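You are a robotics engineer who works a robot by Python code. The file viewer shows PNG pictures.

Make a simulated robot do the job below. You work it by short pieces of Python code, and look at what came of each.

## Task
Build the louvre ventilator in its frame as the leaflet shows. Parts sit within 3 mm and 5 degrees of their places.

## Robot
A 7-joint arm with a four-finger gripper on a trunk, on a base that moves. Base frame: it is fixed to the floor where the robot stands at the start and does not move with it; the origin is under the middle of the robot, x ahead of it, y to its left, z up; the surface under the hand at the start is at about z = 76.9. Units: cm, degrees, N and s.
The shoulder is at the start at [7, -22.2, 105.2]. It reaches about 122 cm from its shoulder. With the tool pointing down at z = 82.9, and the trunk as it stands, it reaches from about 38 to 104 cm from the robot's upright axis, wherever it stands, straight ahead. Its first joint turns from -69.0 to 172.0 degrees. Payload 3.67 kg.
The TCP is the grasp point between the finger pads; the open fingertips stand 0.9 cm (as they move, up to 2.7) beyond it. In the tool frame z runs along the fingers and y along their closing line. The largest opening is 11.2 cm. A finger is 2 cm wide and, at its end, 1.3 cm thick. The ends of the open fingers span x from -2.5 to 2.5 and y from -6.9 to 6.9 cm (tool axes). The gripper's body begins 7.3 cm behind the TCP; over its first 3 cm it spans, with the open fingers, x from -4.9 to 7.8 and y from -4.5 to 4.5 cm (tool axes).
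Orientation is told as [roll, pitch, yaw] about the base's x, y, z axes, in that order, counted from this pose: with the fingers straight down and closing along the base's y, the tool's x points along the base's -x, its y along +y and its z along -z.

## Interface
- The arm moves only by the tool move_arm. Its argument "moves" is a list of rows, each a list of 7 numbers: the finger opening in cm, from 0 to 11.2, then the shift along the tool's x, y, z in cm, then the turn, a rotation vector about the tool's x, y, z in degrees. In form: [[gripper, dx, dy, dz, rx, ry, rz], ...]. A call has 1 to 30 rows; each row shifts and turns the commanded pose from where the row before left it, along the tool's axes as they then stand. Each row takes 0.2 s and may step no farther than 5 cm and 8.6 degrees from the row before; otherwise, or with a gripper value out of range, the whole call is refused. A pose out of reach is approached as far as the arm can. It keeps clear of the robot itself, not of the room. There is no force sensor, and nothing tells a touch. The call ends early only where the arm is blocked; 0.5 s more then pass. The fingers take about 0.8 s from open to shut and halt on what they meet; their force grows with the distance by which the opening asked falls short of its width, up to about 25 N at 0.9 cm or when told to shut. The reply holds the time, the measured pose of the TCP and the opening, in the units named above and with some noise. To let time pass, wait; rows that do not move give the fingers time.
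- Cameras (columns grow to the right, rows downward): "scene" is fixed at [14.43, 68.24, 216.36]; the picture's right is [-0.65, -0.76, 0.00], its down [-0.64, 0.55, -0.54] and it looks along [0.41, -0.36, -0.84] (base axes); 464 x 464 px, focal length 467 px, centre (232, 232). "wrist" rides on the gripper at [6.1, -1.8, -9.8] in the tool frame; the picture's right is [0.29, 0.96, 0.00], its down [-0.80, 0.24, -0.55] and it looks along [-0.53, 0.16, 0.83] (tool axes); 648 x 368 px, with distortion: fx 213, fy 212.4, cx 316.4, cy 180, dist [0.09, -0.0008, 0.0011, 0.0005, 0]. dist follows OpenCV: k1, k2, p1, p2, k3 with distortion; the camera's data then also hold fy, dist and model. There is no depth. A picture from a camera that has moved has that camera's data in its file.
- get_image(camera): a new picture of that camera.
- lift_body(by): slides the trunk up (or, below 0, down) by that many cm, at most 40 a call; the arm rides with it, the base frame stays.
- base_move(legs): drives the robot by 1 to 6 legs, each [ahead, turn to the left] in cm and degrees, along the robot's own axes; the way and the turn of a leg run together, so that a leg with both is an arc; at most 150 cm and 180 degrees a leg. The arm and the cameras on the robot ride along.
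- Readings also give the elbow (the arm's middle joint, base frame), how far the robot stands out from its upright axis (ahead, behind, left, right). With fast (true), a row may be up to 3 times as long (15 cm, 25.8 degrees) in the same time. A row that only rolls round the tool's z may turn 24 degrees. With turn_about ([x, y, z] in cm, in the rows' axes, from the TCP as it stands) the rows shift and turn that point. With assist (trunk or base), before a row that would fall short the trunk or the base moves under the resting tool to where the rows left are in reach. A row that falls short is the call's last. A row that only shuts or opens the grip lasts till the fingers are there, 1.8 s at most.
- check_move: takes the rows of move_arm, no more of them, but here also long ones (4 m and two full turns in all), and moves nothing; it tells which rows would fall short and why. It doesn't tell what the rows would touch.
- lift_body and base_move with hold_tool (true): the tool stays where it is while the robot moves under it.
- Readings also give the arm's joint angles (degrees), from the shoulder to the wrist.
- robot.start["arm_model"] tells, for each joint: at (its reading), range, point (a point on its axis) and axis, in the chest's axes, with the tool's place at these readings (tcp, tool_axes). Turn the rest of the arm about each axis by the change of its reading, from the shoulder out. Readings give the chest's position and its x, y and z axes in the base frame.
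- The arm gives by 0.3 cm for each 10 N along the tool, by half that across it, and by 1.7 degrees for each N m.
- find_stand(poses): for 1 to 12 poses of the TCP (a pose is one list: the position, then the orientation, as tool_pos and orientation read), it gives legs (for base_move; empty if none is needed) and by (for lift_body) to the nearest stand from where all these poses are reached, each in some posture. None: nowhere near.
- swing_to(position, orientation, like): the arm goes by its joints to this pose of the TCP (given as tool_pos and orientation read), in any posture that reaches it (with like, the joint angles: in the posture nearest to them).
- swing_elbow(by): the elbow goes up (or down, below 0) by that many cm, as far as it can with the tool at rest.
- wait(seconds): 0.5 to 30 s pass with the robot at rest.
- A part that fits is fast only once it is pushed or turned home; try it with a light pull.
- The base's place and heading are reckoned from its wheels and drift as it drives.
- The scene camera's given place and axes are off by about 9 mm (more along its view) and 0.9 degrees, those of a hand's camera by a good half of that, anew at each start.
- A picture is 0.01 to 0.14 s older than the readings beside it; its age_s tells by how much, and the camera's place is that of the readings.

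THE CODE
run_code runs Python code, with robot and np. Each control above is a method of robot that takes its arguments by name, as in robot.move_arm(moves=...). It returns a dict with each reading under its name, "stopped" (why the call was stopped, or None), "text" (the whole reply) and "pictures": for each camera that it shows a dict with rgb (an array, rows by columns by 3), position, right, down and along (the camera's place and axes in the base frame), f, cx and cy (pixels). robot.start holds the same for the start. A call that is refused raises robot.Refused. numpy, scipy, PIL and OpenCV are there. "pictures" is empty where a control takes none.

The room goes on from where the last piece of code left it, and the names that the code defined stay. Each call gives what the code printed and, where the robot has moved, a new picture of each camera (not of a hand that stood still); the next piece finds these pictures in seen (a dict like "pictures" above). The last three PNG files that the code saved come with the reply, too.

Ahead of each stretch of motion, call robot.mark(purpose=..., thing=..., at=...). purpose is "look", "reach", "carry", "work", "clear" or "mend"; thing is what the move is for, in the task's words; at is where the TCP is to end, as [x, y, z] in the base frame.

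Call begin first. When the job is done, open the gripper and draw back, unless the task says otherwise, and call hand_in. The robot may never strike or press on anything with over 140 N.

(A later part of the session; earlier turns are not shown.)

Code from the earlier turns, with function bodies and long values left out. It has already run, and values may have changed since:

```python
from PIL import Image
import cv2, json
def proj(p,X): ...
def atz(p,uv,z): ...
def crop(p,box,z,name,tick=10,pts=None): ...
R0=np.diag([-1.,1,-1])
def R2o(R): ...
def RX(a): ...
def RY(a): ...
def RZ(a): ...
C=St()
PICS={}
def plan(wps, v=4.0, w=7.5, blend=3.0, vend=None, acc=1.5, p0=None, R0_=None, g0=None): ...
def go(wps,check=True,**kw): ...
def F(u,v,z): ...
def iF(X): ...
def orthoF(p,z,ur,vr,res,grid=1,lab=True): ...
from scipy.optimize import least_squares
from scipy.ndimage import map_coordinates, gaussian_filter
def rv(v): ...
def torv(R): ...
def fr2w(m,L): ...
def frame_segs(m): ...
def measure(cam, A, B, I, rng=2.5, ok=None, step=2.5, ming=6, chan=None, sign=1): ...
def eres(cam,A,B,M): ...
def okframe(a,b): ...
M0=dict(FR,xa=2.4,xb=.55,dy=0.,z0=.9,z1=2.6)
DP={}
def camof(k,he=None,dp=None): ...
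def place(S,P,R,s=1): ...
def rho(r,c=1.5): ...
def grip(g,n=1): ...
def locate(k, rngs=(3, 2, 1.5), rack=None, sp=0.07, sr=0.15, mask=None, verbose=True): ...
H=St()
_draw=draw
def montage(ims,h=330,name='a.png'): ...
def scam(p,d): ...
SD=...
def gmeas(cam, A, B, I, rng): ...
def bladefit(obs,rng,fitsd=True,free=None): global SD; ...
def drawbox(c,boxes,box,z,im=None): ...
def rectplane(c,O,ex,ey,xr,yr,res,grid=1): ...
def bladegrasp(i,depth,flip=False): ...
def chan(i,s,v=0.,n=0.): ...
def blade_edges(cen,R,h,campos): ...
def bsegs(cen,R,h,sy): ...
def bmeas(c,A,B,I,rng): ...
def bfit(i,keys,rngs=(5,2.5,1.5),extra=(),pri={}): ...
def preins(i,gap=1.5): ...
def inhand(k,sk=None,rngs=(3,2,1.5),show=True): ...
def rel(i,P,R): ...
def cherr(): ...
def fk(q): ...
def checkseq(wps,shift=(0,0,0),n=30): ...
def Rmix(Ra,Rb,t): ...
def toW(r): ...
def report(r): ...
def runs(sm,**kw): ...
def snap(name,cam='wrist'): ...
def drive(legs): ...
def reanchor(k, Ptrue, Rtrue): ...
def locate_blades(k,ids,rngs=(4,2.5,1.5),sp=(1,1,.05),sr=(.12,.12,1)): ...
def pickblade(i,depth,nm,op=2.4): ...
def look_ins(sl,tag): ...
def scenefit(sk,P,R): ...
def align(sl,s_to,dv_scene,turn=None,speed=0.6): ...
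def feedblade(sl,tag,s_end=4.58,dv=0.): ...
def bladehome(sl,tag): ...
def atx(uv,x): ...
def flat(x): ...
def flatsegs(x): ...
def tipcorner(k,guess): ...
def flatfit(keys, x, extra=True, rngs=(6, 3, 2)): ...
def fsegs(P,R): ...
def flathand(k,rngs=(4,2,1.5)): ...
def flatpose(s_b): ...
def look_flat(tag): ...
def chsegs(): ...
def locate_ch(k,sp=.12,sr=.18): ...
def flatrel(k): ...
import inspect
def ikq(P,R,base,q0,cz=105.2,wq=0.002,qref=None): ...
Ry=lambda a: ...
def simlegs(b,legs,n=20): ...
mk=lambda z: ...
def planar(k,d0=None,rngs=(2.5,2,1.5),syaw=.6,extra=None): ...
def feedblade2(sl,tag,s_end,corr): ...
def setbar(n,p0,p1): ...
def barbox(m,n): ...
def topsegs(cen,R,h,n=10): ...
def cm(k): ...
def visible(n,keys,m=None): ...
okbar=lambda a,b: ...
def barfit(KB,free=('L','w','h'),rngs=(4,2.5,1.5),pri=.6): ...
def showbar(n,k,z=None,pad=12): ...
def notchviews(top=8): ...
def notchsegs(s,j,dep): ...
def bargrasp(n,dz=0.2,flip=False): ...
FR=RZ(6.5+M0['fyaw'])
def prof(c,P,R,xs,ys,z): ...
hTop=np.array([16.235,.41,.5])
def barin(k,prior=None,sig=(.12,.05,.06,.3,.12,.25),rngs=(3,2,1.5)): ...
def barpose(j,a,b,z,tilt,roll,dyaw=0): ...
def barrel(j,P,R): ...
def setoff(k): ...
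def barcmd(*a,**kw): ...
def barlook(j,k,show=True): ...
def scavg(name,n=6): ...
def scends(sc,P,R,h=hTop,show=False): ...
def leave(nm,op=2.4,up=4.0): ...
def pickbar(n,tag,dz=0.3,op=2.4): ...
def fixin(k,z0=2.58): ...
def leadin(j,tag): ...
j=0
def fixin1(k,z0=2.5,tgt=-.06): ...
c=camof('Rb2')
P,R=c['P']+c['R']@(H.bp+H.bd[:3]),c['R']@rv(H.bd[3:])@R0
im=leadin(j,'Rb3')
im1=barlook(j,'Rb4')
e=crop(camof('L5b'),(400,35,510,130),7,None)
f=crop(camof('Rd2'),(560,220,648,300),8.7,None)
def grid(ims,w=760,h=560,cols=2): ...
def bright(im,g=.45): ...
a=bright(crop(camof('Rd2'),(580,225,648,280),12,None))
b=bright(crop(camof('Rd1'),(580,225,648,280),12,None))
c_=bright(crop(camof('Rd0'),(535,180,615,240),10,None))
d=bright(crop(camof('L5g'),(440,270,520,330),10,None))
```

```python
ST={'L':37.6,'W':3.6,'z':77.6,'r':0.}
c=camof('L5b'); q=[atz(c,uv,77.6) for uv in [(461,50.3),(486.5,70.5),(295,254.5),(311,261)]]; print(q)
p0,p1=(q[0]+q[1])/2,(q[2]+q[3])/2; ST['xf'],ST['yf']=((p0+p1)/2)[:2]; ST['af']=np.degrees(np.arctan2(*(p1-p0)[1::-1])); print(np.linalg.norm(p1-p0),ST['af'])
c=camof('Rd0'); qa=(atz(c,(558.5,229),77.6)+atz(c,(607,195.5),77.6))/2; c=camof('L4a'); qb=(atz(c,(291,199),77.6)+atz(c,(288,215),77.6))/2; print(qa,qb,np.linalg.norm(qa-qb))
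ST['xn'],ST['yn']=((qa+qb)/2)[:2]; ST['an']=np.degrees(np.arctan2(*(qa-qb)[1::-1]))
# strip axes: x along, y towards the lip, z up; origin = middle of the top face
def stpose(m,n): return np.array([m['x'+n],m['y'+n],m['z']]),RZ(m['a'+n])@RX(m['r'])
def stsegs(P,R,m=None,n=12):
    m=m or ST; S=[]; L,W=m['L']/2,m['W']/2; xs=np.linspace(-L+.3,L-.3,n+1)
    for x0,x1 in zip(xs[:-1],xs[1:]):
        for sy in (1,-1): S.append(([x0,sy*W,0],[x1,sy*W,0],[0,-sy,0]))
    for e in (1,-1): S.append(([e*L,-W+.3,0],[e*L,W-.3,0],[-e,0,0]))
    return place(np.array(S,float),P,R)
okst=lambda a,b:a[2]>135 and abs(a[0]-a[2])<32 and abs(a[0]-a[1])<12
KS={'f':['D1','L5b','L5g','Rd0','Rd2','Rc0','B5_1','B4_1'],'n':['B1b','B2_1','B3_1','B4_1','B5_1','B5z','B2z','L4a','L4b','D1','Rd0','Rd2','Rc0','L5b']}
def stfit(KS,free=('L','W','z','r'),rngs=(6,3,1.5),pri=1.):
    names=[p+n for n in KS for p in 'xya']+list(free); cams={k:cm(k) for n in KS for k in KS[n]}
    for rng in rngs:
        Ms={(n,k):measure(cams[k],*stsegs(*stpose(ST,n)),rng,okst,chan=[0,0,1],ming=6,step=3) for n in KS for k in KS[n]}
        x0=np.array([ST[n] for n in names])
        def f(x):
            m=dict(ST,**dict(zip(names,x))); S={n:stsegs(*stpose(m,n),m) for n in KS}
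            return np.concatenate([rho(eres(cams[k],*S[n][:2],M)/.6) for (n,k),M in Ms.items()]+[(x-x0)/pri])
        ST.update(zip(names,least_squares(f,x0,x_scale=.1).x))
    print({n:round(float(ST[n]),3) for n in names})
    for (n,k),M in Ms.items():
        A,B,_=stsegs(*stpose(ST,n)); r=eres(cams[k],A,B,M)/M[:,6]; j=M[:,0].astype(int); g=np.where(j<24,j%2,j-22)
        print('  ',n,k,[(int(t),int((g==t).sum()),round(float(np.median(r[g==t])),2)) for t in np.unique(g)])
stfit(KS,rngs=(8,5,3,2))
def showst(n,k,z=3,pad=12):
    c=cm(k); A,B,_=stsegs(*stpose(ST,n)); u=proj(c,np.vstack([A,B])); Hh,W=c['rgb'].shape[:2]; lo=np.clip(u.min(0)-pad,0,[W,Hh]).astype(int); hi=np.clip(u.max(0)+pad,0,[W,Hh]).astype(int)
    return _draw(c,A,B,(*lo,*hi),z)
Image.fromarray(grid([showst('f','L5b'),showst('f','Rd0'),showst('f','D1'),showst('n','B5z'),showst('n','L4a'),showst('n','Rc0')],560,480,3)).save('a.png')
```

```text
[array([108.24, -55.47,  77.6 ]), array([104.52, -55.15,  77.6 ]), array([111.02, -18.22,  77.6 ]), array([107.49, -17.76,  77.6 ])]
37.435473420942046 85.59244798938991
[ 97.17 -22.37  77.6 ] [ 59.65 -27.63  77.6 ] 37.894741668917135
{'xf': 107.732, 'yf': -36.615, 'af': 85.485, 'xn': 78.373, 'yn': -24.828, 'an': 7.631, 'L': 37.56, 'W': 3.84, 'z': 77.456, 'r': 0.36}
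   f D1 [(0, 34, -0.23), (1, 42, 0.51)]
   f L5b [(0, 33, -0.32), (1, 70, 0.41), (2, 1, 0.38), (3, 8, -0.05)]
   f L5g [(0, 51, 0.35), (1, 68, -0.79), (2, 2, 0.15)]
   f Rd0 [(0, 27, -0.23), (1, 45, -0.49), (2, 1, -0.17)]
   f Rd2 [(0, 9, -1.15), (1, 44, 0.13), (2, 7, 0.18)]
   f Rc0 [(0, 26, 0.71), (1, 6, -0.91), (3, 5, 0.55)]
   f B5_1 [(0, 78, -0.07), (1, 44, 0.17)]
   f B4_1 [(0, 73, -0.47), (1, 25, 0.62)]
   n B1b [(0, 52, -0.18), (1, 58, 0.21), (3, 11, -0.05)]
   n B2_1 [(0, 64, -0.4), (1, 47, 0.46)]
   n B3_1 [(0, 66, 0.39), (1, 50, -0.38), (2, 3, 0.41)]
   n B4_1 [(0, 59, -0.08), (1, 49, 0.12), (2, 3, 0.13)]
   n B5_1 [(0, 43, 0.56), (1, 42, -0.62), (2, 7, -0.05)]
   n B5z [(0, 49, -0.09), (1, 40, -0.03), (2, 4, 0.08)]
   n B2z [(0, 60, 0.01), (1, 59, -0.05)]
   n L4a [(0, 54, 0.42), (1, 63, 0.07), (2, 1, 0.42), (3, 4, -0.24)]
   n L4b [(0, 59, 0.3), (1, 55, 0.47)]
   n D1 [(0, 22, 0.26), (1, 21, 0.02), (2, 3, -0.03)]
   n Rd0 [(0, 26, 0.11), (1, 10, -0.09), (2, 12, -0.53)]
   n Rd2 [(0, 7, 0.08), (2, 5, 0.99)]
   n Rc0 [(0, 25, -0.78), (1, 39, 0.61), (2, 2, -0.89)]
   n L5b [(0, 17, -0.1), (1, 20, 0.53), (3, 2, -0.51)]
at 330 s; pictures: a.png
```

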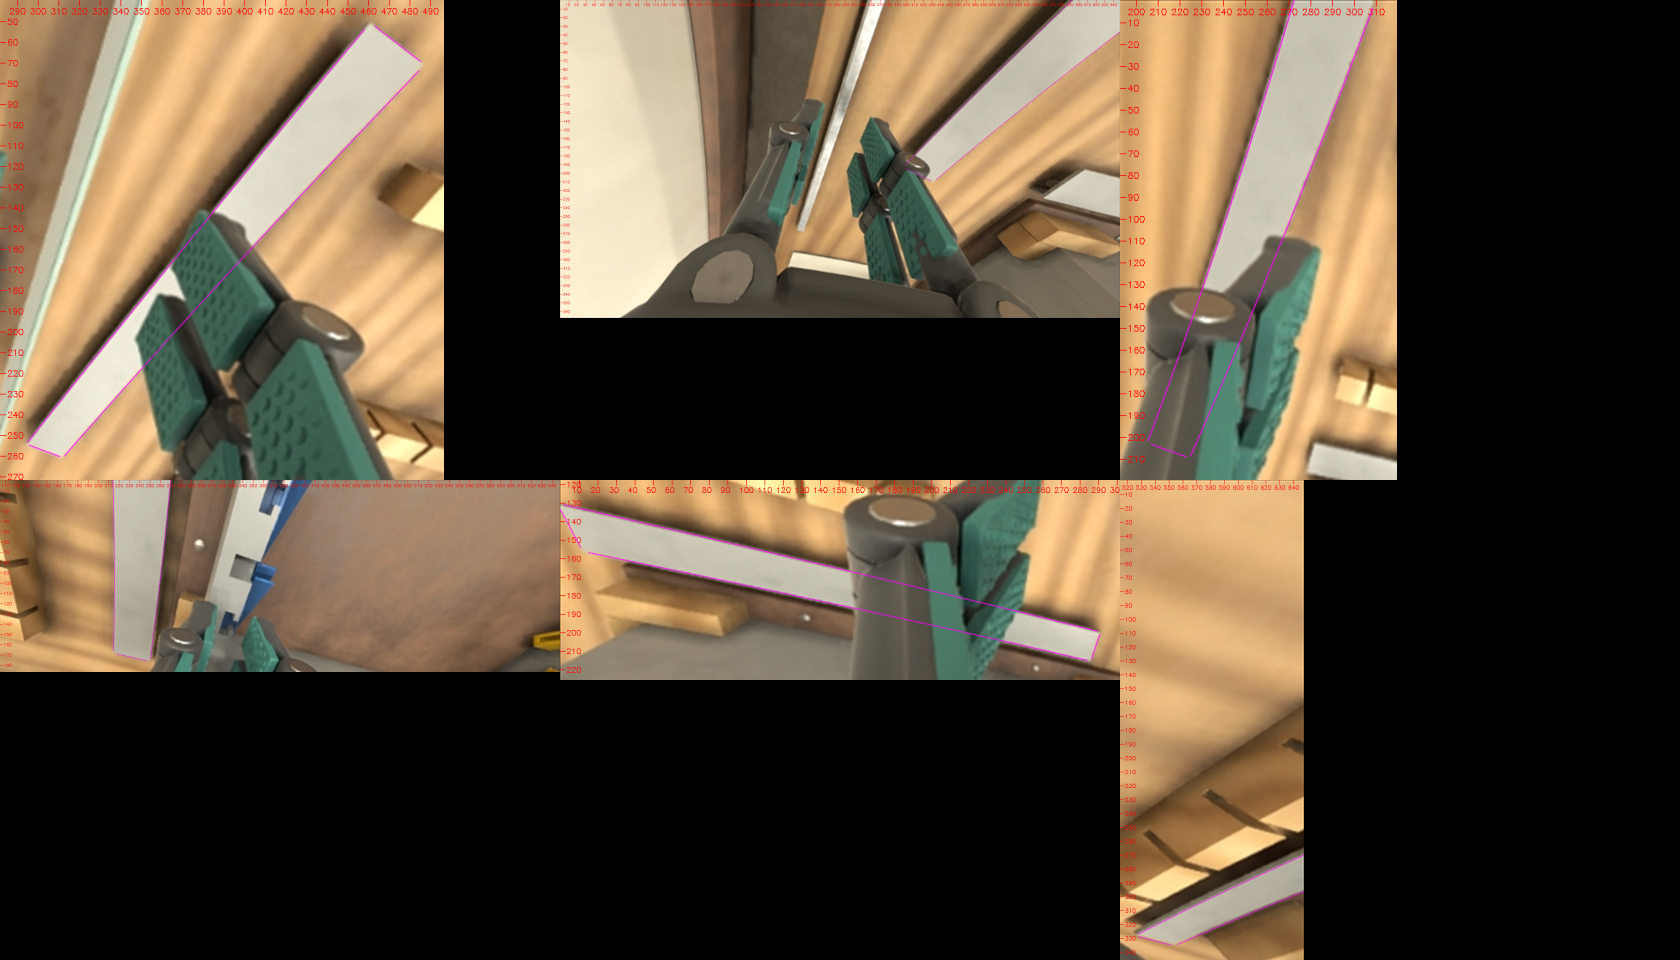

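```python
P,R=stpose(ST,'n')
def rect2(c,O,ex,ey,xr,yr,res,g=.45,grid=.5):
    xs=np.arange(xr[0],xr[1],res); ys=np.arange(yr[1],yr[0],-res); X,Y=np.meshgrid(xs,ys); uv=proj(c,O+X[...,None]*ex+Y[...,None]*ey).astype(np.float32)
    im=bright(cv2.remap(c['rgb'],uv[...,0],uv[...,1],cv2.INTER_CUBIC),g)
    for x in np.arange(np.ceil(xr[0]/grid)*grid,xr[1],grid):
        cv2.putText(im,'%g'%x,(int((x-xr[0])/res)-8,12),0,.4,(255,0,0),1)
        for y in np.arange(np.ceil(yr[0]/grid)*grid,yr[1],grid): cv2.circle(im,(int(round((x-xr[0])/res)),int(round((yr[1]-y)/res))),1,(255,0,0),-1); cv2.putText(im,'%g'%y,(0,int((yr[1]-y)/res)+4),0,.4,(255,0,0),1)
    return im
ims=[]
for k in ('Rd0','Rd2'):
    c=dict(camof(k))
    if k=='Rd2': c['rgb']=((PICS['Rd1']['rgb'].astype(int)*0+PICS['Rd2']['rgb'])).astype(np.uint8)
    for dx in (0,1.0): ims.append(rect2(c,P+R[:,0]*(ST['L']/2-dx),R[:,1],R[:,2],(-2.3,2.5),(-2.1,.6),.006))
Image.fromarray(grid(ims,800,450,2)).save('a.png')
```

```text
at 330 s; pictures: a.png
```

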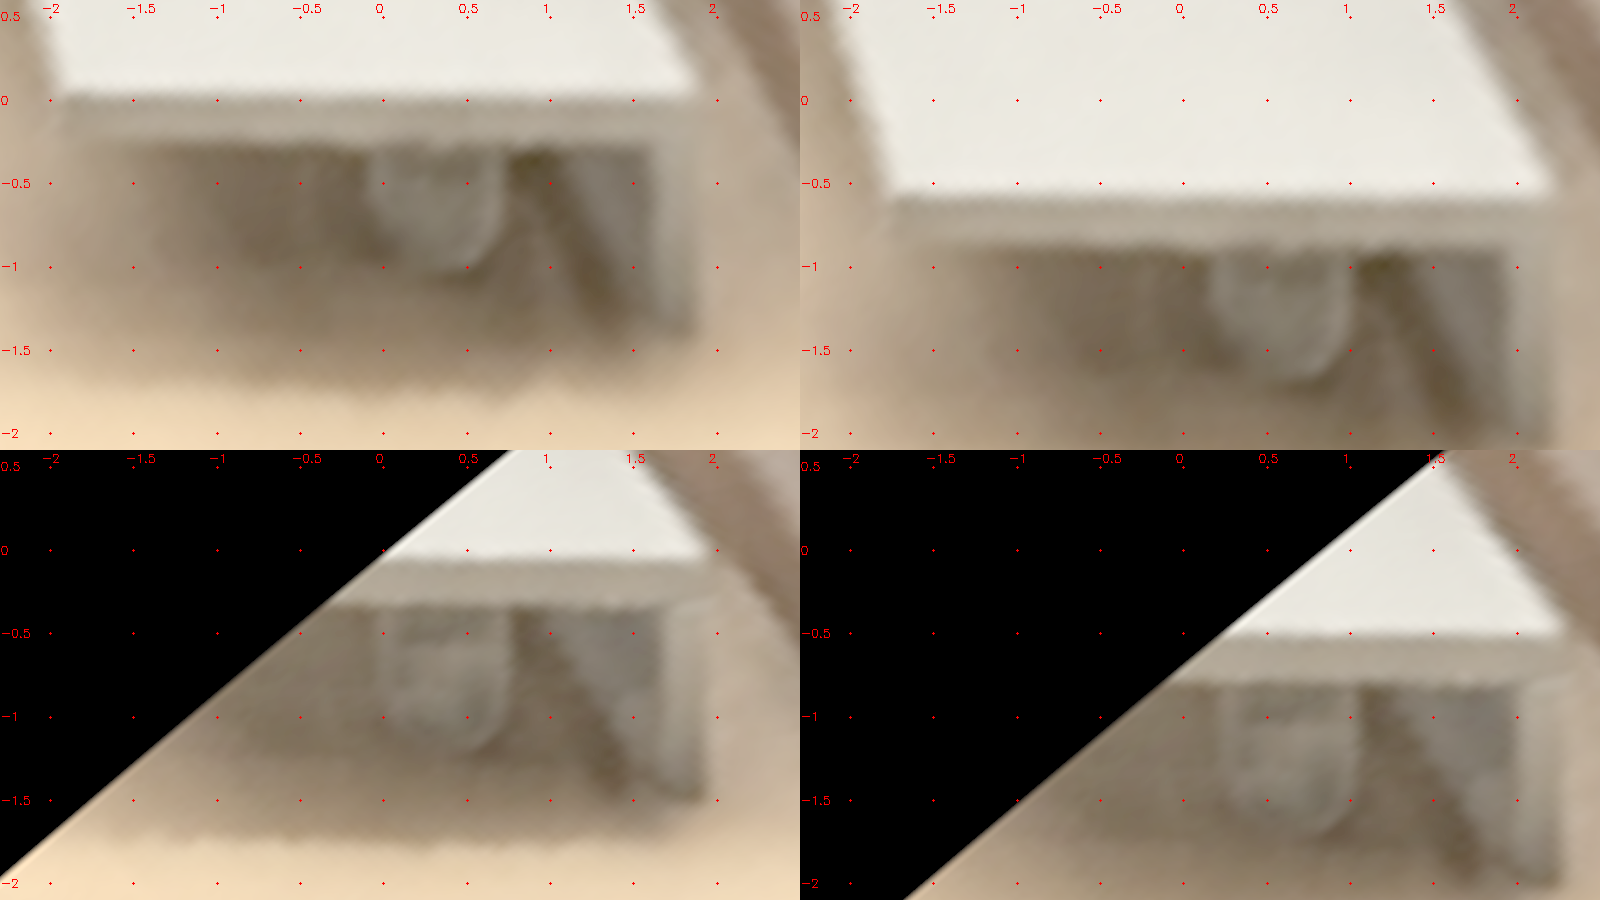

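```python
P,R=stpose(ST,'n'); print(iF(P), iF(P+R[:,1]*ST['W']/2))
ims=[orthoF(camof(k),76.9,(66,86),(-38,-25),0.025,grid=1) for k in ('B3_1','B4_1','B3z')]
montage(ims,800)
```

```text
[ 75.06 -33.54  77.46] [ 75.02 -31.62  77.47]
at 330 s; pictures: a.png
```

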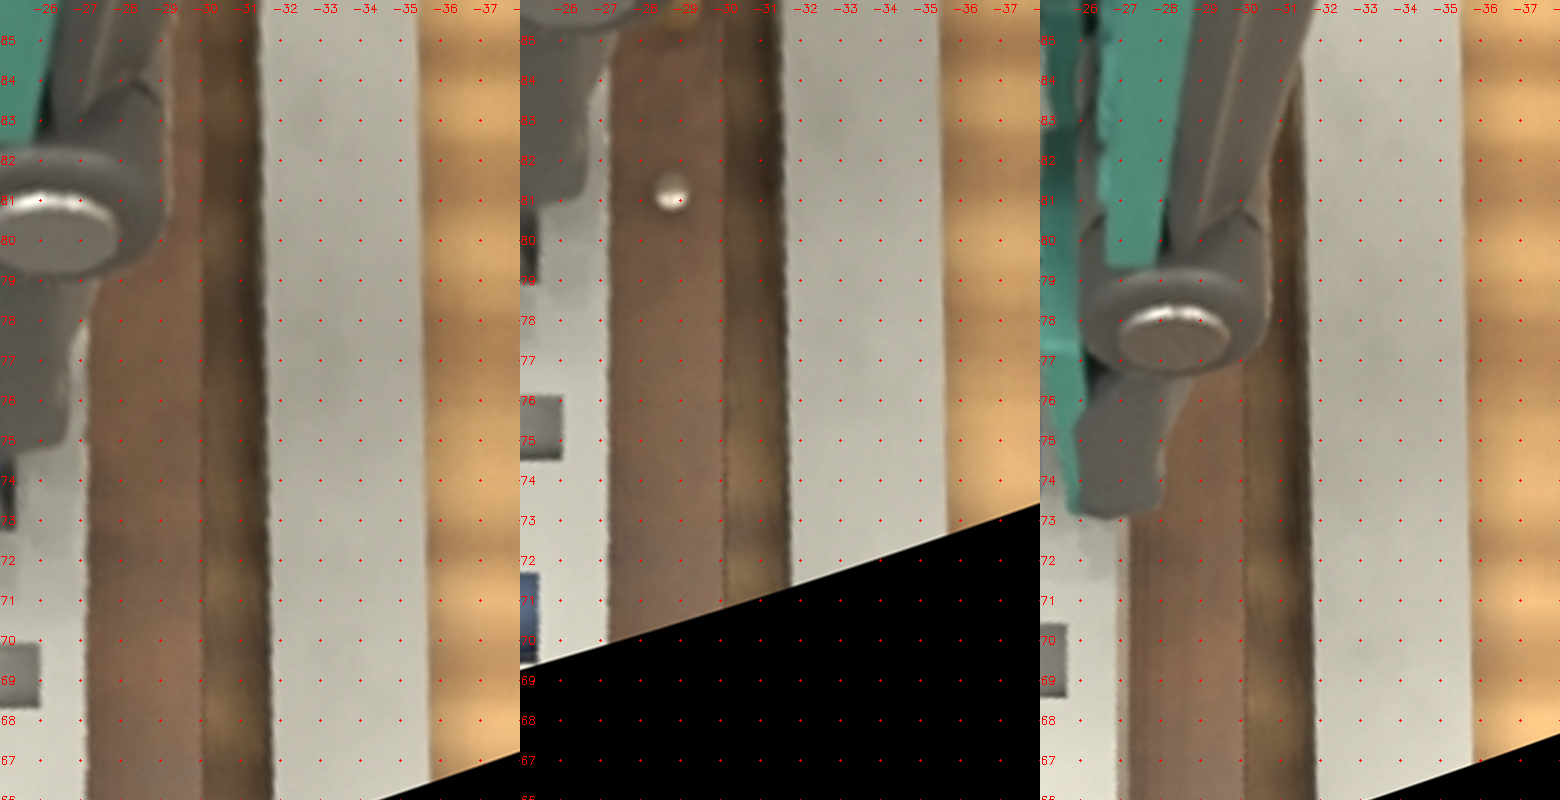

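```python
def stgrasp(n,dy=0.,flip=False,zt=79.5):
    P,R=stpose(ST,n); p=P+dy*R[:,1]; p[2]=zt; return p,RZ(ST['a'+n]-(180 if flip else 0))@R0
pg,Rg=stgrasp('n',-.15)
leave('fourth bar',op=2.2)
robot.mark(purpose='reach',thing='left cover strip',at=[float(x) for x in pg])
go([(C.p+[2,-3,2.0],Rmix(C.R,Rg,.12),2.8,3.5),(pg+[0,0,14],Rg,5.0,3.5),(pg+[0,0,4],Rg,4.7,2.0)],blend=3,vend=.5)
snap('Sn0'); locate('Sn0',sp=.2,sr=.25); setoff('Sn0'); old=dict(ST); stfit({'n':['Sn0']},free=(),rngs=(5,3,1.5),pri=.3)
montage([showst('n','Sn0',pad=90)],600)
```

```text
t 330.5 pos [62.5, -3.05, 87.79] o [0.2, 0.2, 96.51] g 2.14 | err [-0.18 -0.    0.06] [ 0.07  0.3  -0.17] | q [124.5, 26.2, 61.8, 130.3, -71.7, -63.0, 11.2] chest z 104.98 
t 331.5 pos [62.55, -3.12, 91.85] o [0.2, 0.2, 96.51] g 2.14 | err [-0.13 -0.07  0.12] [ 0.07  0.3  -0.17] | q [126.9, 27.4, 64.3, 129.6, -67.4, -65.6, 9.1] chest z 105.2 
t 335.7 pos [78.34, -25.04, 83.42] o [-0.2, 0.0, 7.11] g 4.74 | err [-0.05 -0.06 -0.08] [-0.2  -0.03 -0.52] | q [133.1, 49.3, 38.0, 126.4, -76.5, -62.1, 69.8] chest z 105.22 
Sn0 n 58 0 res 0.05 hand-cmd (uvz) [-0.01 -0.11 -0.01] rot [-0.09  0.09 -0.22]
{'xn': 78.354, 'yn': -24.823, 'an': 7.629}
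   n Sn0 [(0, 51, -0.04), (1, 52, -0.04), (2, 5, 0.03)]
at 336 s; pictures: scene, wrist, a.png
```

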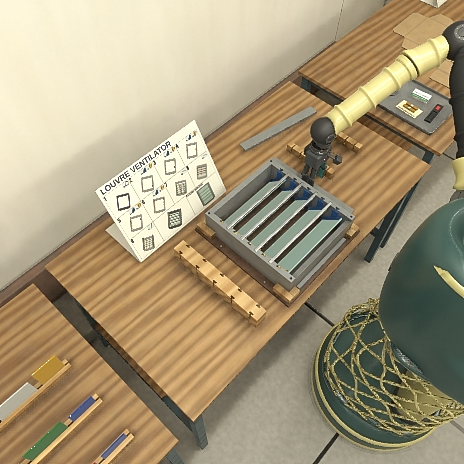

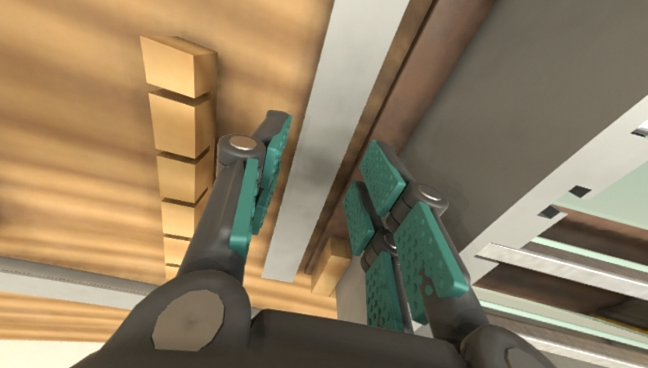

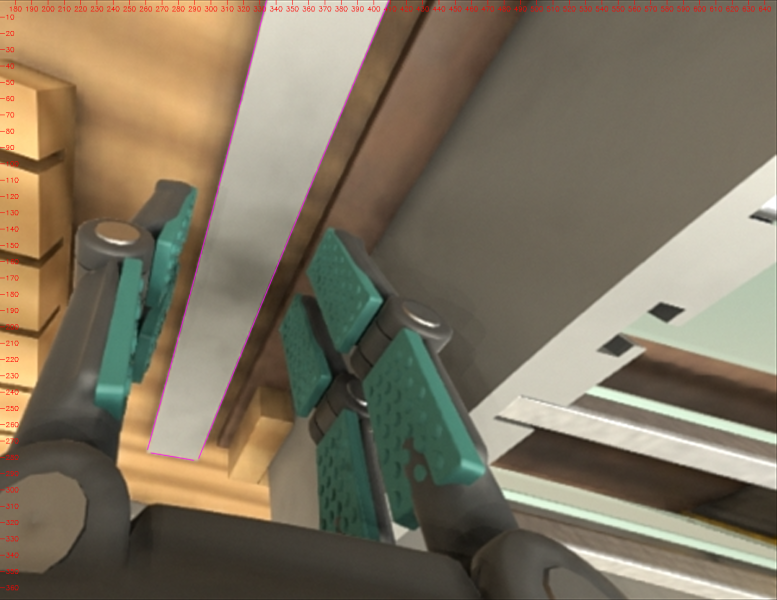

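```python
pg,Rg=stgrasp('n',-.06); Rg=RZ(.15)@Rg
go([(pg+[0,0,1.2],Rg,4.65,1.2),(pg,Rg,4.65,0.5)],vend=.3,blend=.3); snap('Sn1'); locate('Sn1',sp=.2,sr=.25)
r=grip(0.0); snap('Sn2'); locate('Sn2',sp=.2,sr=.25)
c=camof('Sn2'); P,R=stpose(ST,'n'); H.bp=c['R'].T@(P-c['P']); print('strip top centre in hand',H.bp,torv(c['R'].T@R@R0))
montage([showst('n','Sn1',pad=70),showst('n','Sn2',pad=70)],640)
```

```text
t 337.0 pos [78.0, -24.84, 79.48] o [-0.2, 0.0, 7.71] g 4.7 | err [-0.36  0.04 -0.02] [-0.2  -0.03 -0.07] | q [130.0, 47.8, 36.0, 126.2, -80.0, -58.2, 71.2] chest z 105.22 
Sn1 n 4 0 res 0.04 hand-cmd (uvz) [-0.12  0.03 -0.01] rot [-0.08 -0.07 -0.01]
t 338.0 pos [78.04, -24.96, 79.4] o [0.1, 0.0, 7.71] g 3.86 | err [-0.32 -0.08 -0.1 ] [ 0.1   0.01 -0.07] | q [129.7, 48.4, 36.6, 126.4, -80.3, -58.6, 71.3] chest z 105.19 
Sn2 n 0 0 res None hand-cmd (uvz) [-0.14 -0.03 -0.07] rot [ 0.03  0.   -0.04]
strip top centre in hand [-0.14  0.08  1.97] [-0.33 -0.    0.11]
at 338 s; pictures: scene, wrist, a.png
```

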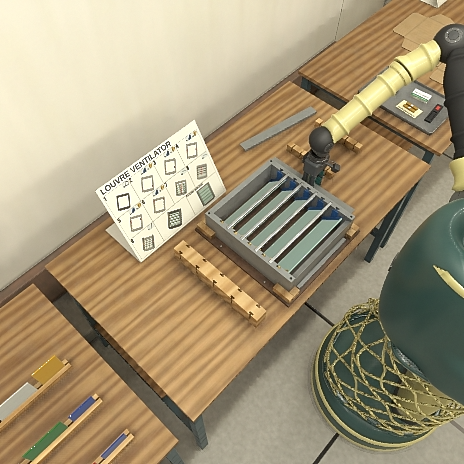

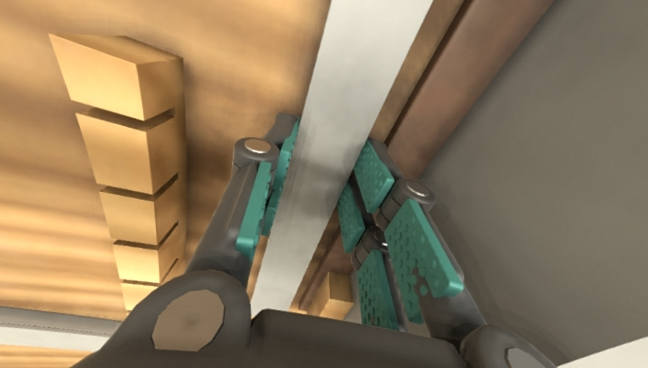

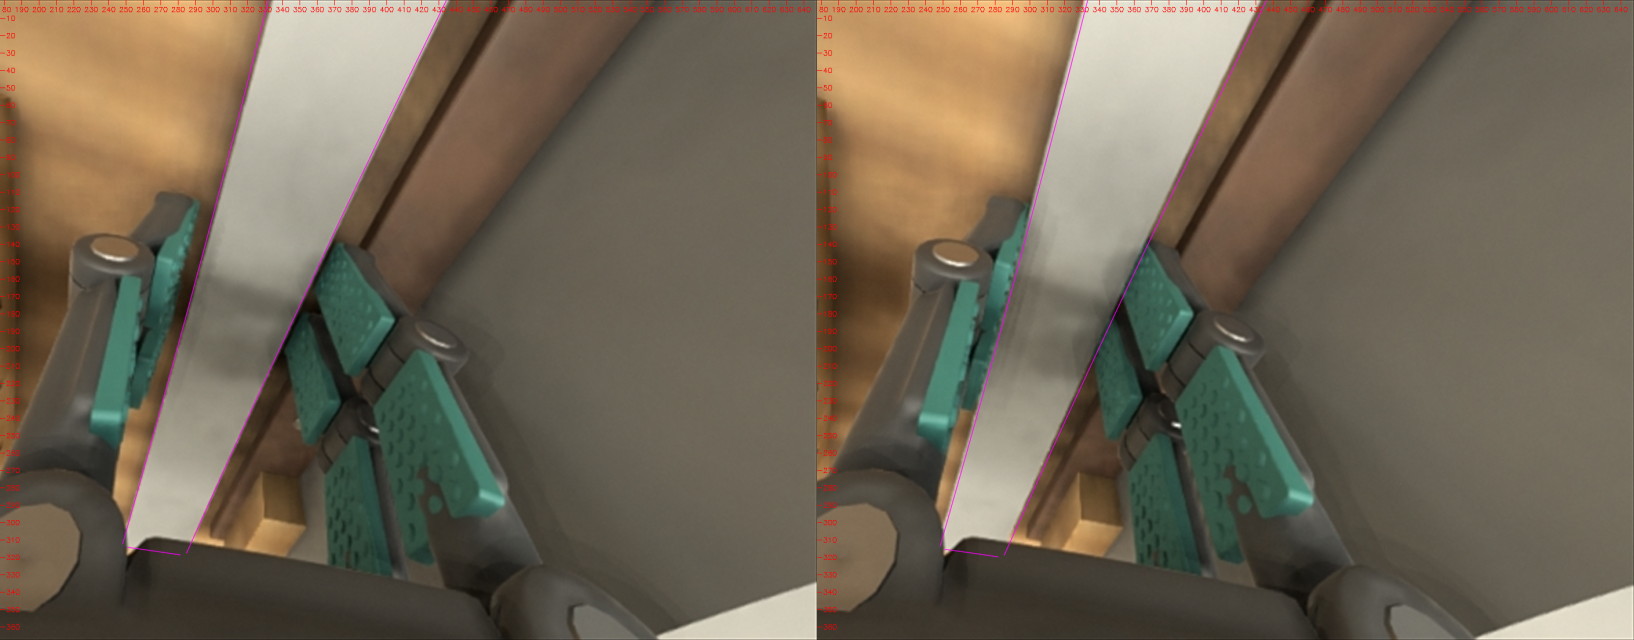

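```python
def stin(k,flip=False,prior=None,sig=(.1,.15,.15,.4,.3,.3),rngs=(4,2.5,1.5),upd=True):
    c=camof(k); d=np.zeros(6) if prior is None else prior.copy(); d0=d.copy(); Rq=R0@RZ(180 if flip else 0); H.Rq=Rq
    pose=lambda d:(c['P']+c['R']@(H.bp+d[:3]),c['R']@rv(d[3:])@Rq)
    for rng in rngs:
        A,B,I=stsegs(*pose(d),n=24); Ms=[]
        for ch in ([0,0,1],[1,0,0]):
            Ms.append(measure(c,A,B,I,rng,None,chan=ch,ming=5,step=2.5))
        M=Ms[0] if len(Ms[0])>len(Ms[1])*.9 else Ms[1]; M=M[(M[:,0]<48)&((M[:,3]<108)|((M[:,3]>262)&(M[:,3]<304))|((M[:,2]>290)&(M[:,3]>225)&(M[:,3]<304)))]
        d=least_squares(lambda d:np.r_[rho(eres(c,*stsegs(*pose(d),n=24)[:2],M)/.5),(d-d0)/np.array(sig)],d,x_scale=.1).x
    P,R=pose(d); A,B,_=stsegs(P,R,n=24); r=eres(c,A,B,M)/M[:,6]; g=M[:,0].astype(int)%2+2*(M[:,3]>150)
    print('  strip in hand',H.bp+d[:3],d[3:],[(int(t),int((g==t).sum()),round(float(np.median(r[g==t])),2)) for t in np.unique(g)])
    if upd: H.bd=d
    H.im=_draw(c,A,B,(220,0,460,330),2,M=M); return P,R
H.bp=np.array([-.14,0,1.97]); P,R=stin('Sn2')
REF=np.array([0,1.62,-1.5])
def sthand(s,a,b,z,roll,pitch=0,dyaw=0):
    Rb=FR@RZ(dyaw)@RY(pitch)@RZ(0 if s>0 else 180)@RX(-roll); Pb=fr2w(M0,[a,s*b,z])-Rb@REF
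    R=Rb@H.Rq.T@rv(H.bd[3:]).T; return Pb-R@(H.bp+H.bd[:3]),R
def stcmd(*a,**kw):
    p,R=sthand(*a,**kw); return p-H.op,H.oR.T@R
def strel(s,P,R):
    o=np.array([FR.T@(P+R@(REF+[e*s*17.8,0,0])-fr2w(M0,[0,0,0]))*[1,s,1]-[e*17.8,0,0] for e in (1,-1)])
    print('  lip edge (da,b,z): far',o[0],'near',o[1],'roll %.1f'%np.degrees(-np.arcsin(R[2,1]))); return o
s=1; ph,Rh=sthand(1,0,17.3,0.5,8); print(ph,R2o(Rh))
robot.mark(purpose='carry',thing='left cover strip',at=[float(x) for x in sthand(1,0,17.0,-1.2,0)[0]])
wps=[(C.p+[0,0,3],None,0,1.5),(C.p+[0,0,14.5],None,0,3.0),(ph+[0,0,3.5],Rh,0,4.0),(ph,Rh,0,1.2)]
sm=plan(wps,blend=3)
for p,R_,g in sm[3:11]: print(np.round(iF(p+R_@[0,1.92,3.5]),1),end=' ')
t=checkseq(wps+[sthand(1,0,17.0,-1.5,0)]); assert 'every row is in reach' in t,t
go(wps,blend=3,vend=.3)
def stlook(s,k,flip=False):
    snap(k); M=locate(k,sp=.2,sr=.25); stin(k,flip,H.bd,upd=False); c=camof(k); P,R=c['P']+c['R']@(H.bp+H.bd[:3]),c['R']@rv(H.bd[3:])@H.Rq; H.o=strel(s,P,R); H.P,H.R=P,R
    A,B,I=frame_segs(M0); return _draw(c,A,B,(0,0,648,368),2,M=M)
im=stlook(1,'Sn3'); montage([im,H.im],600)
```

```text
strip in hand [-0.14 -0.01  2.04] [ 0.02 -0.2   0.23] [(0, 32, -0.04), (1, 32, -0.02), (2, 31, 0.03), (3, 15, 0.07)]
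[69.91 14.02 90.31] [-7.98  0.23  6.78]
[ 75.  -31.7  84. ] [ 75.  -31.7  87. ] [ 74.9 -31.2  89.4] [ 74.7 -28.8  90.5] [ 74.3 -24.9  90.4] [ 73.9 -21.   90.4] [ 73.5 -17.2  90.3] [ 73.1 -13.3  90.3] t 342.5 pos [69.73, 13.94, 90.23] o [-8.0, 0.3, 6.41] g 3.86 | err [-0.18 -0.08 -0.08] [-0.03  0.06 -0.37] | q [127.5, 3.2, 57.1, 102.1, -53.5, -66.6, 86.4] chest z 105.19 
Sn3 n 50 0 res 0.04 hand-cmd (uvz) [-0.08 -0.02 -0.06] rot [-0.    0.05 -0.19]
  strip in hand [-0.14  0.    2.11] [ 0.04 -0.51  0.33] [(0, 32, -0.06), (1, 29, -0.07), (2, 17, 0.13), (3, 12, 0.08)]
  lip edge (da,b,z): far [-0.08 17.22  0.43] near [-0.08 17.34  0.45] roll 8.0
at 342 s; pictures: scene, wrist, a.png
```

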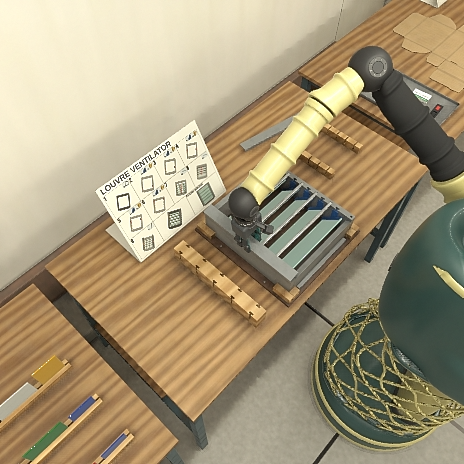

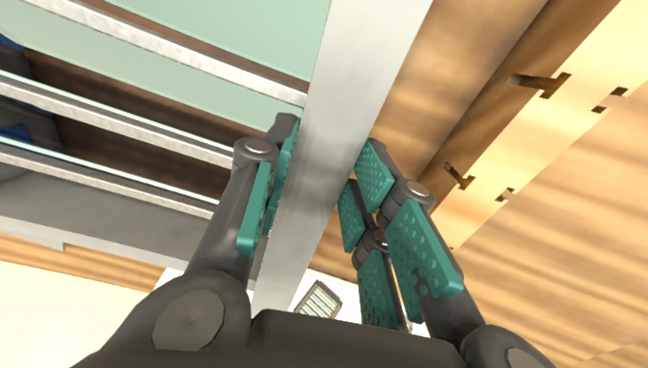

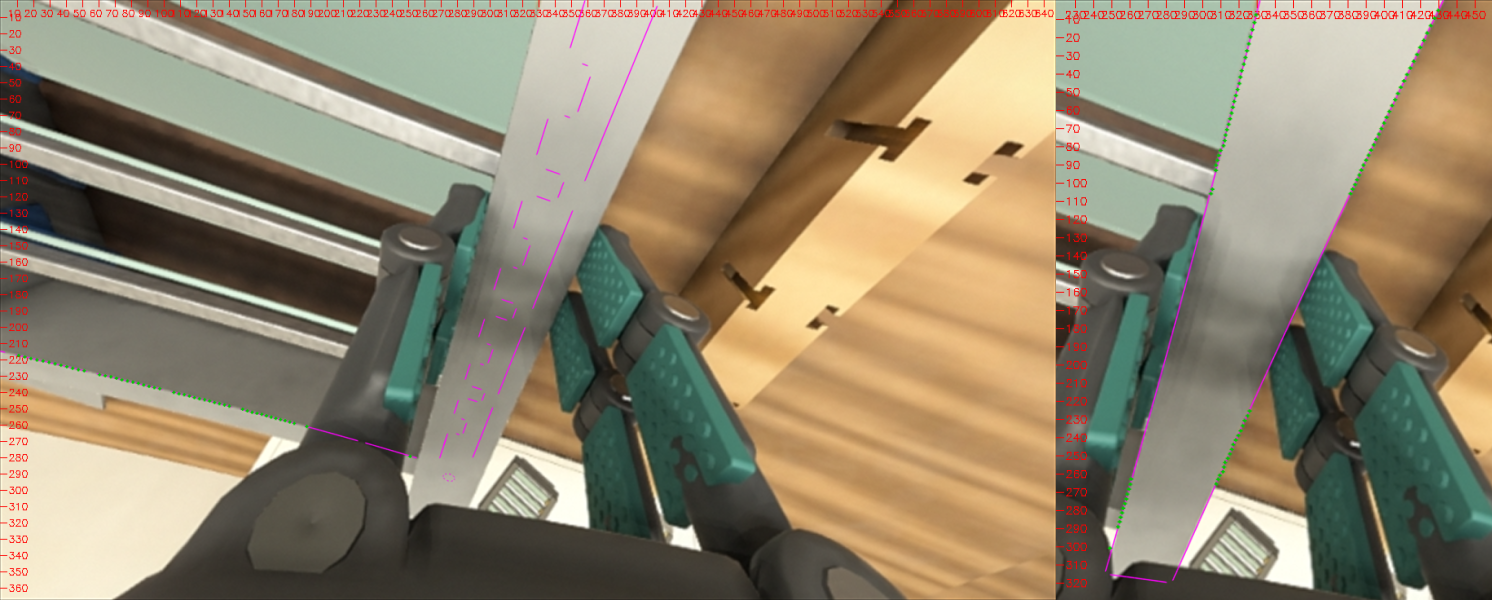

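```python
def barsegs_all():
    A=[];B=[];I=[]
    for j_ in range(4):
        a,b,i=topsegs(fr2w(M0,[(j_-1.5)*M0['pit'],0,-.62]),FR@RZ(90),hTop,10); A.append(a[:20]);B.append(b[:20]);I.append(i[:20])
    return np.vstack(A),np.vstack(B),np.vstack(I)
def locate2(k,sp=.2,sr=.25):
    A,B,I=frame_segs(M0); A2,B2,I2=barsegs_all()
    for rng in (3,2,1.5):
        c=camof(k); M=measure(c,A,B,I,rng,okframe); M2=measure(c,A2,B2,I2,rng,lambda a,b:a[2]>165 and abs(a[0]-a[1])<10,chan=[1,0,0],ming=6,step=4)
        s_=least_squares(lambda d:np.r_[rho(eres(camof(k,None,d),A,B,M)/.25),rho(eres(camof(k,None,d),A2,B2,M2)/1.0),d[:3]/sp,d[3:]/sr],DP.get(k,np.zeros(6)),x_scale=.1); DP[k]=s_.x
    c=camof(k); p=PICS[k]; r=eres(c,A2,B2,M2)/M2[:,6]; g=M2[:,0].astype(int)//20*2+M2[:,0].astype(int)%2
    print(k,len(M),len(M2),'hand-cmd (uvz)',iF(c['P']-p['cp']),'rot',iF(torv(c['R']@p['cR'].T)),[(int(t),round(float(np.median(r[g==t])),2)) for t in np.unique(g)])
    return _draw(c,A2,B2,(0,0,330,300),3,M=M2)
im=locate2('Sn3'); c=camof('Sn3'); P,R=c['P']+c['R']@(H.bp+H.bd[:3]),c['R']@rv(H.bd[3:])@H.Rq; strel(1,P,R)
sc=scavg('Sn3s',3)
def stscene(sc,P,R):
    ims=[]
    for e in (1,-1):
        u=proj(sc,P+e*17.5*R[:,0]).astype(int); bx=(u[0]-15,u[1]-15,u[0]+15,u[1]+15)
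        im=_draw(sc,*stsegs(P,R)[:2],bx,16); A,B,_=frame_segs(M0); ims.append(_draw(sc,A,B,bx,16,im=im,col=(0,0,255))); ims.append(crop(sc,bx,16,None))
    return grid(ims,480,480,4)
Image.fromarray(stscene(sc,P,R)).save('a.png'); Image.fromarray(im).save('b.png')
```

```text
Sn3 50 224 hand-cmd (uvz) [ 0.01 -0.02 -0.04] rot [-0.03  0.23 -0.26] [(2, 0.04), (3, 0.13), (4, 0.24), (5, 1.36), (6, 0.26), (7, 1.21)]
  lip edge (da,b,z): far [-0.   17.2   0.39] near [-0.   17.36  0.53] roll 8.0
at 342 s; pictures: a.png, b.png
```

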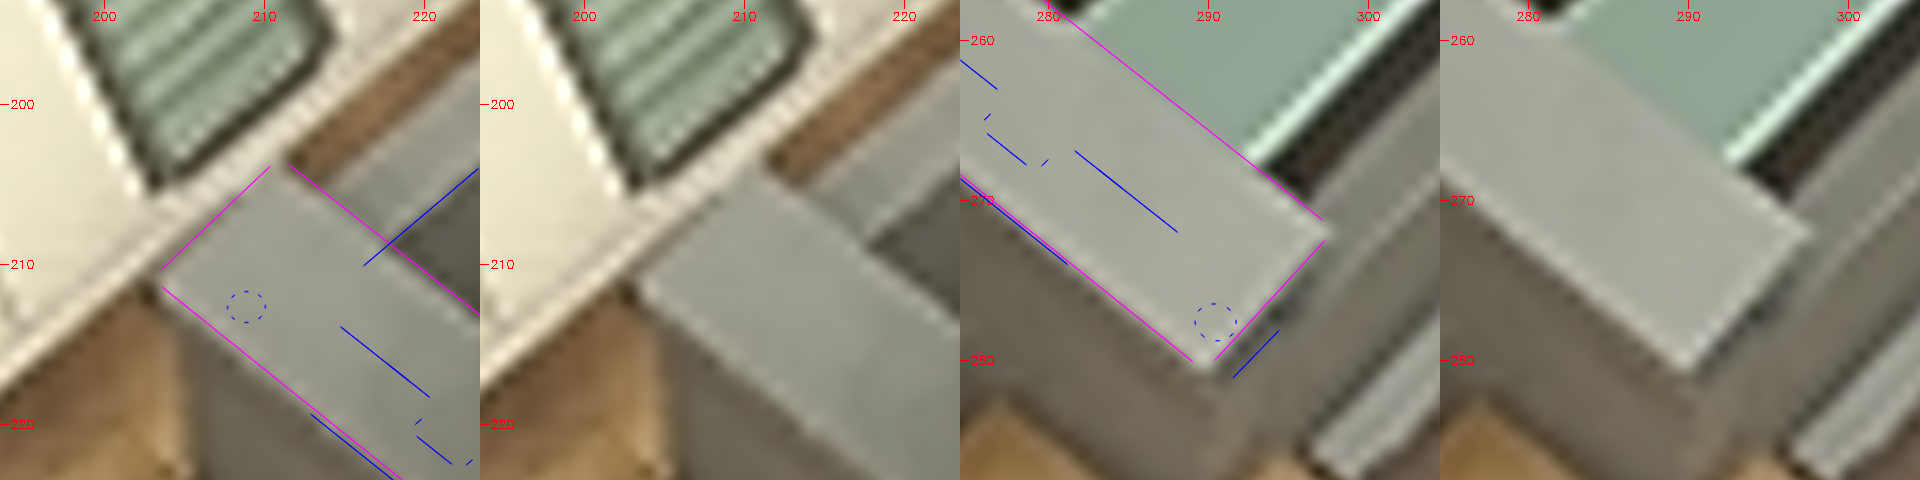

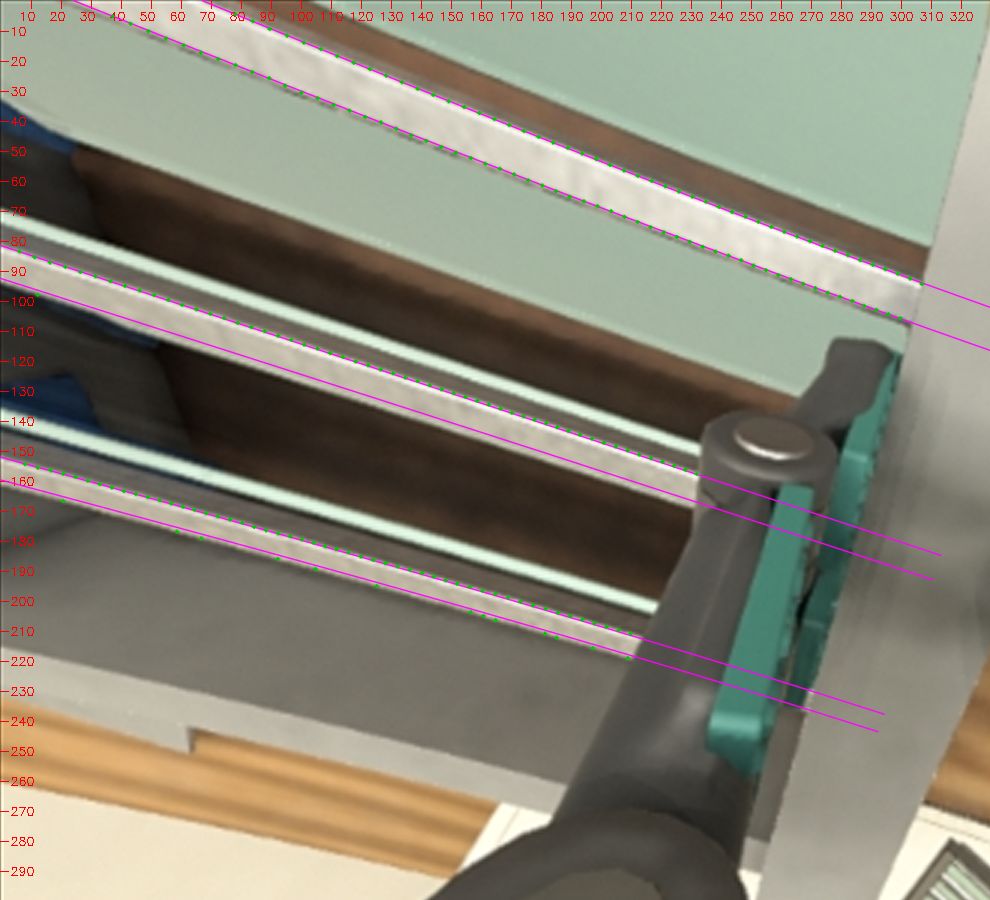

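```python
def edgeoff(sc,O,ex,ey,ys,sign=0,rng=.7):
    # offset (cm, along ex) of the strongest edge near O, averaged over ys along ey
    xs=np.arange(-1.3,1.31,.05); o=[]
    for y in ys:
        u=proj(sc,O+xs[:,None]*ex+y*ey); o.append(map_coordinates(sc['rgb'].astype(float).mean(2),[u[:,1],u[:,0]],order=3))
    o=np.mean(o,0); g=np.gradient(o); g=np.abs(g) if sign==0 else g*sign; m=np.where(abs(xs)<=rng)[0]; i=m[np.argmax(g[m])]
    return xs[i]+.05*.5*(g[i-1]-g[i+1])/(g[i-1]-2*g[i]+g[i+1]),o
ea,eb=FR[:,0],FR[:,1]
def jambends(sc,s):
    n,o1=edgeoff(sc,fr2w(M0,[-18.8,s*16,0]),ea,eb,np.linspace(-.7,.7,9),1); f,o2=edgeoff(sc,fr2w(M0,[18.8,s*13,0]),ea,eb,np.linspace(-3,3,19),0)
    hs=[]
    for e in (-1,1):
        X=fr2w(M0,[e*17.8,s*16,0]); gx=np.arange(-.7,.71,.05); GA,GB=np.meshgrid(gx,gx,indexing='ij'); u=proj(sc,X+GA[...,None]*ea+GB[...,None]*eb); im=map_coordinates(sc['rgb'].astype(float).mean(2),[u[...,1],u[...,0]],order=3)
        w=np.clip(np.percentile(im,60)-15-im,0,None)*(np.hypot(GA,GB)<.7); hs.append(np.round([(w*GA).sum()/w.sum(),(w*GB).sum()/w.sum()],2))
    return np.round([n,f],2),hs
for k in ('Rc0s','D1s','Rd0s'): print(k,'left',jambends(scam(PICS[k],SD),1),'right',jambends(scam(PICS[k],SD),-1))
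def stends(sc,P,R):
    sg=np.sign(R[:,0]@ea); ex=R[:,0]*sg; L=ST['L']/2
    n,o1=edgeoff(sc,P-L*ex,ex,R[:,1],np.linspace(-1.4,1.4,15),1); f,o2=edgeoff(sc,P+L*ex,ex,R[:,1],np.linspace(-1.4,1.4,15),0)
    sb=np.sign(R[:,1]@eb); out=[round(edgeoff(sc,P+x*ex+ST['W']/2*R[:,1]*sb,R[:,1]*sb,ex,np.linspace(-2,2,15),-1)[0],2) for x in (-14,14)]
    print('  scene: near end %+.2f far end %+.2f (along a); left edge near/far'%(n,f),out); print(np.round(o1[::3]),np.round(o2[::3])); return n,f
stends(sc,P,R)
```

```text
Rc0s left (array([0.  , 0.03]), [array([0.01, 0.01]), array([0.06, 0.04])]) right (array([-0.02,  0.49]), [array([-0.02, -0.02]), array([-0.03, -0.04])])
D1s left (array([0.01, 0.04]), [array([0.01, 0.  ]), array([0.06, 0.05])]) right (array([0.01, 0.51]), [array([-0.03, -0.03]), array([-0.03, -0.05])])
Rd0s left (array([0.01, 0.03]), [array([0.01, 0.  ]), array([0.06, 0.04])]) right (array([0.  , 0.49]), [array([-0.03, -0.03]), array([-0.03, -0.04])])
  scene: near end -0.04 far end +0.24 (along a); left edge near/far [np.float64(0.06), np.float64(0.14)]
[107. 107. 109. 111. 111. 104.  91.  84. 111. 157. 177. 171. 166. 166. 166. 166. 166. 167.] [154. 155. 155. 154. 154. 155. 156. 150. 140. 140. 160. 186. 201. 201. 191. 172. 147. 125.]
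at 342 s; pictures: none, as the robot has not moved
```

```python
H.op=F(-.05,-.02,-.05); H.oR=rv(F(0,.12,-.1))
go([stcmd(1,0,17.3,0.05,8)+(0,.4),stcmd(1,0,17.28,-.22,8)+(0,.25),stcmd(1,0,16.93,-.22,8)+(0,.2),stcmd(1,0,16.94,-.36,4)+(0,.25),stcmd(1,0,16.97,-.55,0)+(0,.25)],blend=.05,vend=.2,w=2.,acc=.1)
def stlook(s,k,flip=False):
    snap(k); im=locate2(k); stin(k,flip,H.bd,upd=False); c=camof(k); P,R=c['P']+c['R']@(H.bp+H.bd[:3]),c['R']@rv(H.bd[3:])@H.Rq; H.o=strel(s,P,R); H.P,H.R=P,R
    sc=scavg(k+'s',2); stends(sc,P,R); return stscene(sc,P,R)
Image.fromarray(stlook(1,'Sn4')).save('a.png')
```

```text
t 344.6 pos [69.85, 13.13, 89.17] o [0.2, 0.1, 6.61] g 3.86 | err [-0.2  -0.08  0.04] [ 0.18  0.04 -0.3 ] | q [126.7, 7.5, 57.0, 106.5, -56.8, -58.2, 87.6] chest z 105.19 
Sn4 36 250 hand-cmd (uvz) [-0.01 -0.01 -0.08] rot [-0.23 -0.08 -0.18] [(2, 0.08), (3, 0.03), (4, 0.84), (5, 1.03), (6, 0.78), (7, 1.06)]
  strip in hand [-0.14 -0.01  2.07] [ 0.03 -0.44  0.2 ] [(0, 32, -0.03), (1, 31, -0.01), (2, 18, 0.06), (3, 15, 0.07)]
  lip edge (da,b,z): far [ 0.05 16.94 -0.53] near [ 0.05 16.99 -0.65] roll 0.2
  scene: near end -0.01 far end +0.68 (along a); left edge near/far [np.float64(-0.0), np.float64(0.16)]
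[108. 108. 107. 108. 113. 113.  96.  75.  93. 150. 179. 171. 164. 164. 164. 164. 165. 165.] [150. 150. 151. 150. 150. 152. 159. 161. 146. 113.  76.  58.  75. 124. 178. 207. 206. 197.]
at 345 s; pictures: scene, wrist, a.png
```

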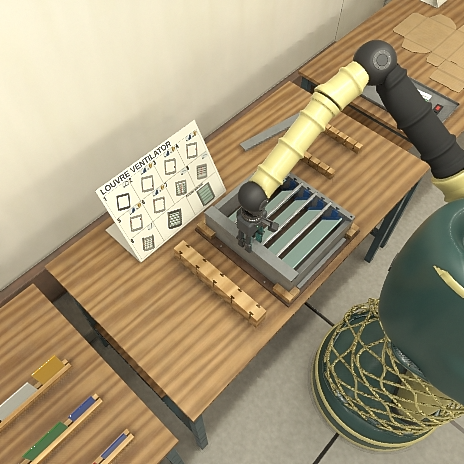

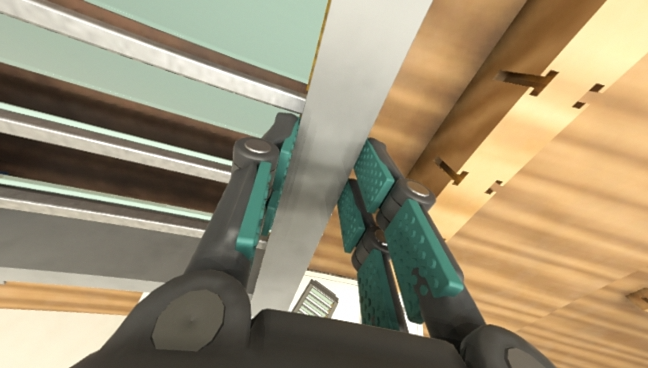

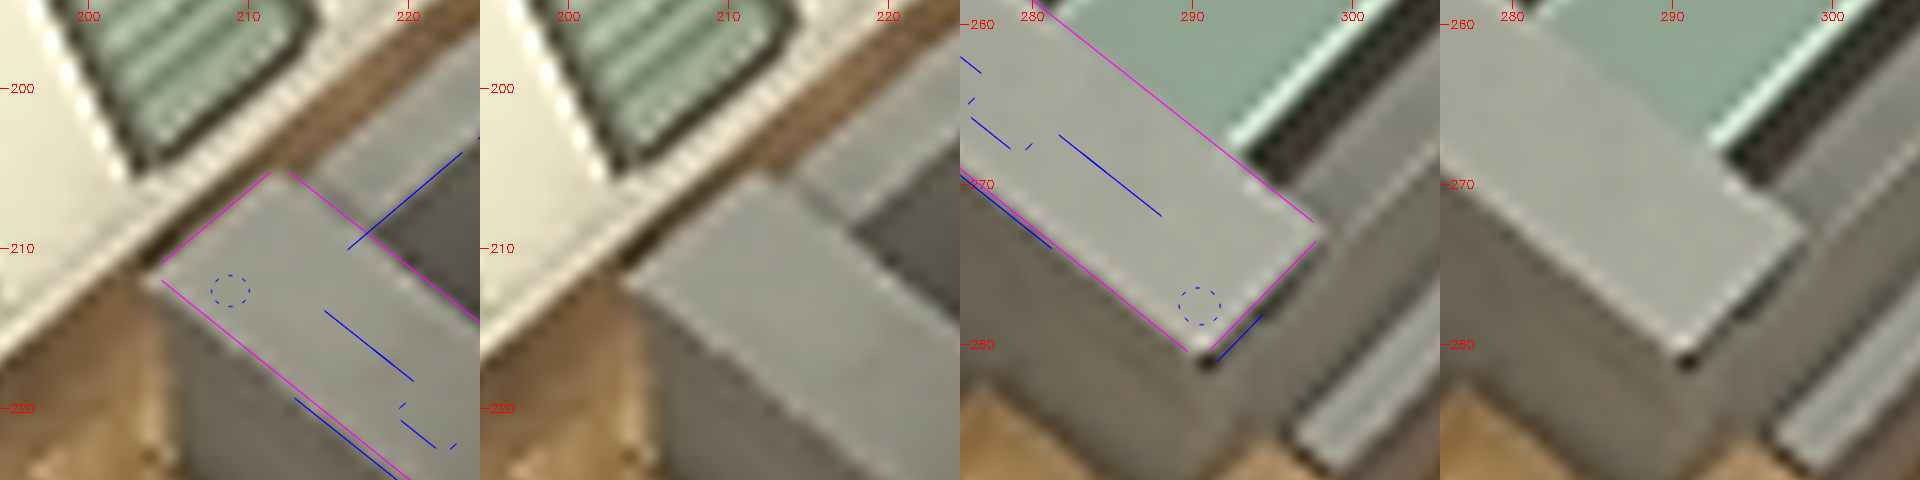

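```python
robot.mark(purpose='work',thing='left cover strip',at=[float(x) for x in sthand(1,0,17.0,-1.2,0)[0]])
go([stcmd(1,0,17.0,-1.55,0)+(0,.3)],vend=.2)
Image.fromarray(stlook(1,'Sn5')).save('a.png')
```

```text
t 345.6 pos [69.92, 13.21, 88.58] o [-0.3, 0.4, 6.61] g 3.86 | err [-0.13 -0.03  0.45] [-0.35  0.28 -0.3 ] | q [126.1, 7.4, 57.1, 106.2, -57.1, -58.7, 87.7] chest z 105.19 
Sn5 34 221 hand-cmd (uvz) [ 0.04 -0.16  0.3 ] rot [-0.33 -0.16 -0.28] [(2, 0.03), (3, -0.06), (4, 1.14), (5, 0.76), (6, 0.95), (7, 0.81)]
  strip in hand [-0.14 -0.01  2.07] [ 0.03 -0.42  0.2 ] [(0, 32, -0.03), (1, 31, 0.0), (2, 19, 0.08), (3, 15, 0.02)]
  lip edge (da,b,z): far [ 0.11 16.78 -1.12] near [ 0.11 16.9  -1.29] roll 0.3
  scene: near end -0.04 far end +0.01 (along a); left edge near/far [np.float64(0.0), np.float64(0.27)]
[106. 108. 107. 106. 108. 109. 100.  97. 120. 156. 174. 170. 165. 164. 165. 165. 165. 165.] [150. 151. 151. 151. 150. 152. 158. 159. 143. 115.  91.  82.  80.  81.  98. 140. 185. 205.]
at 346 s; pictures: scene, wrist, a.png
```

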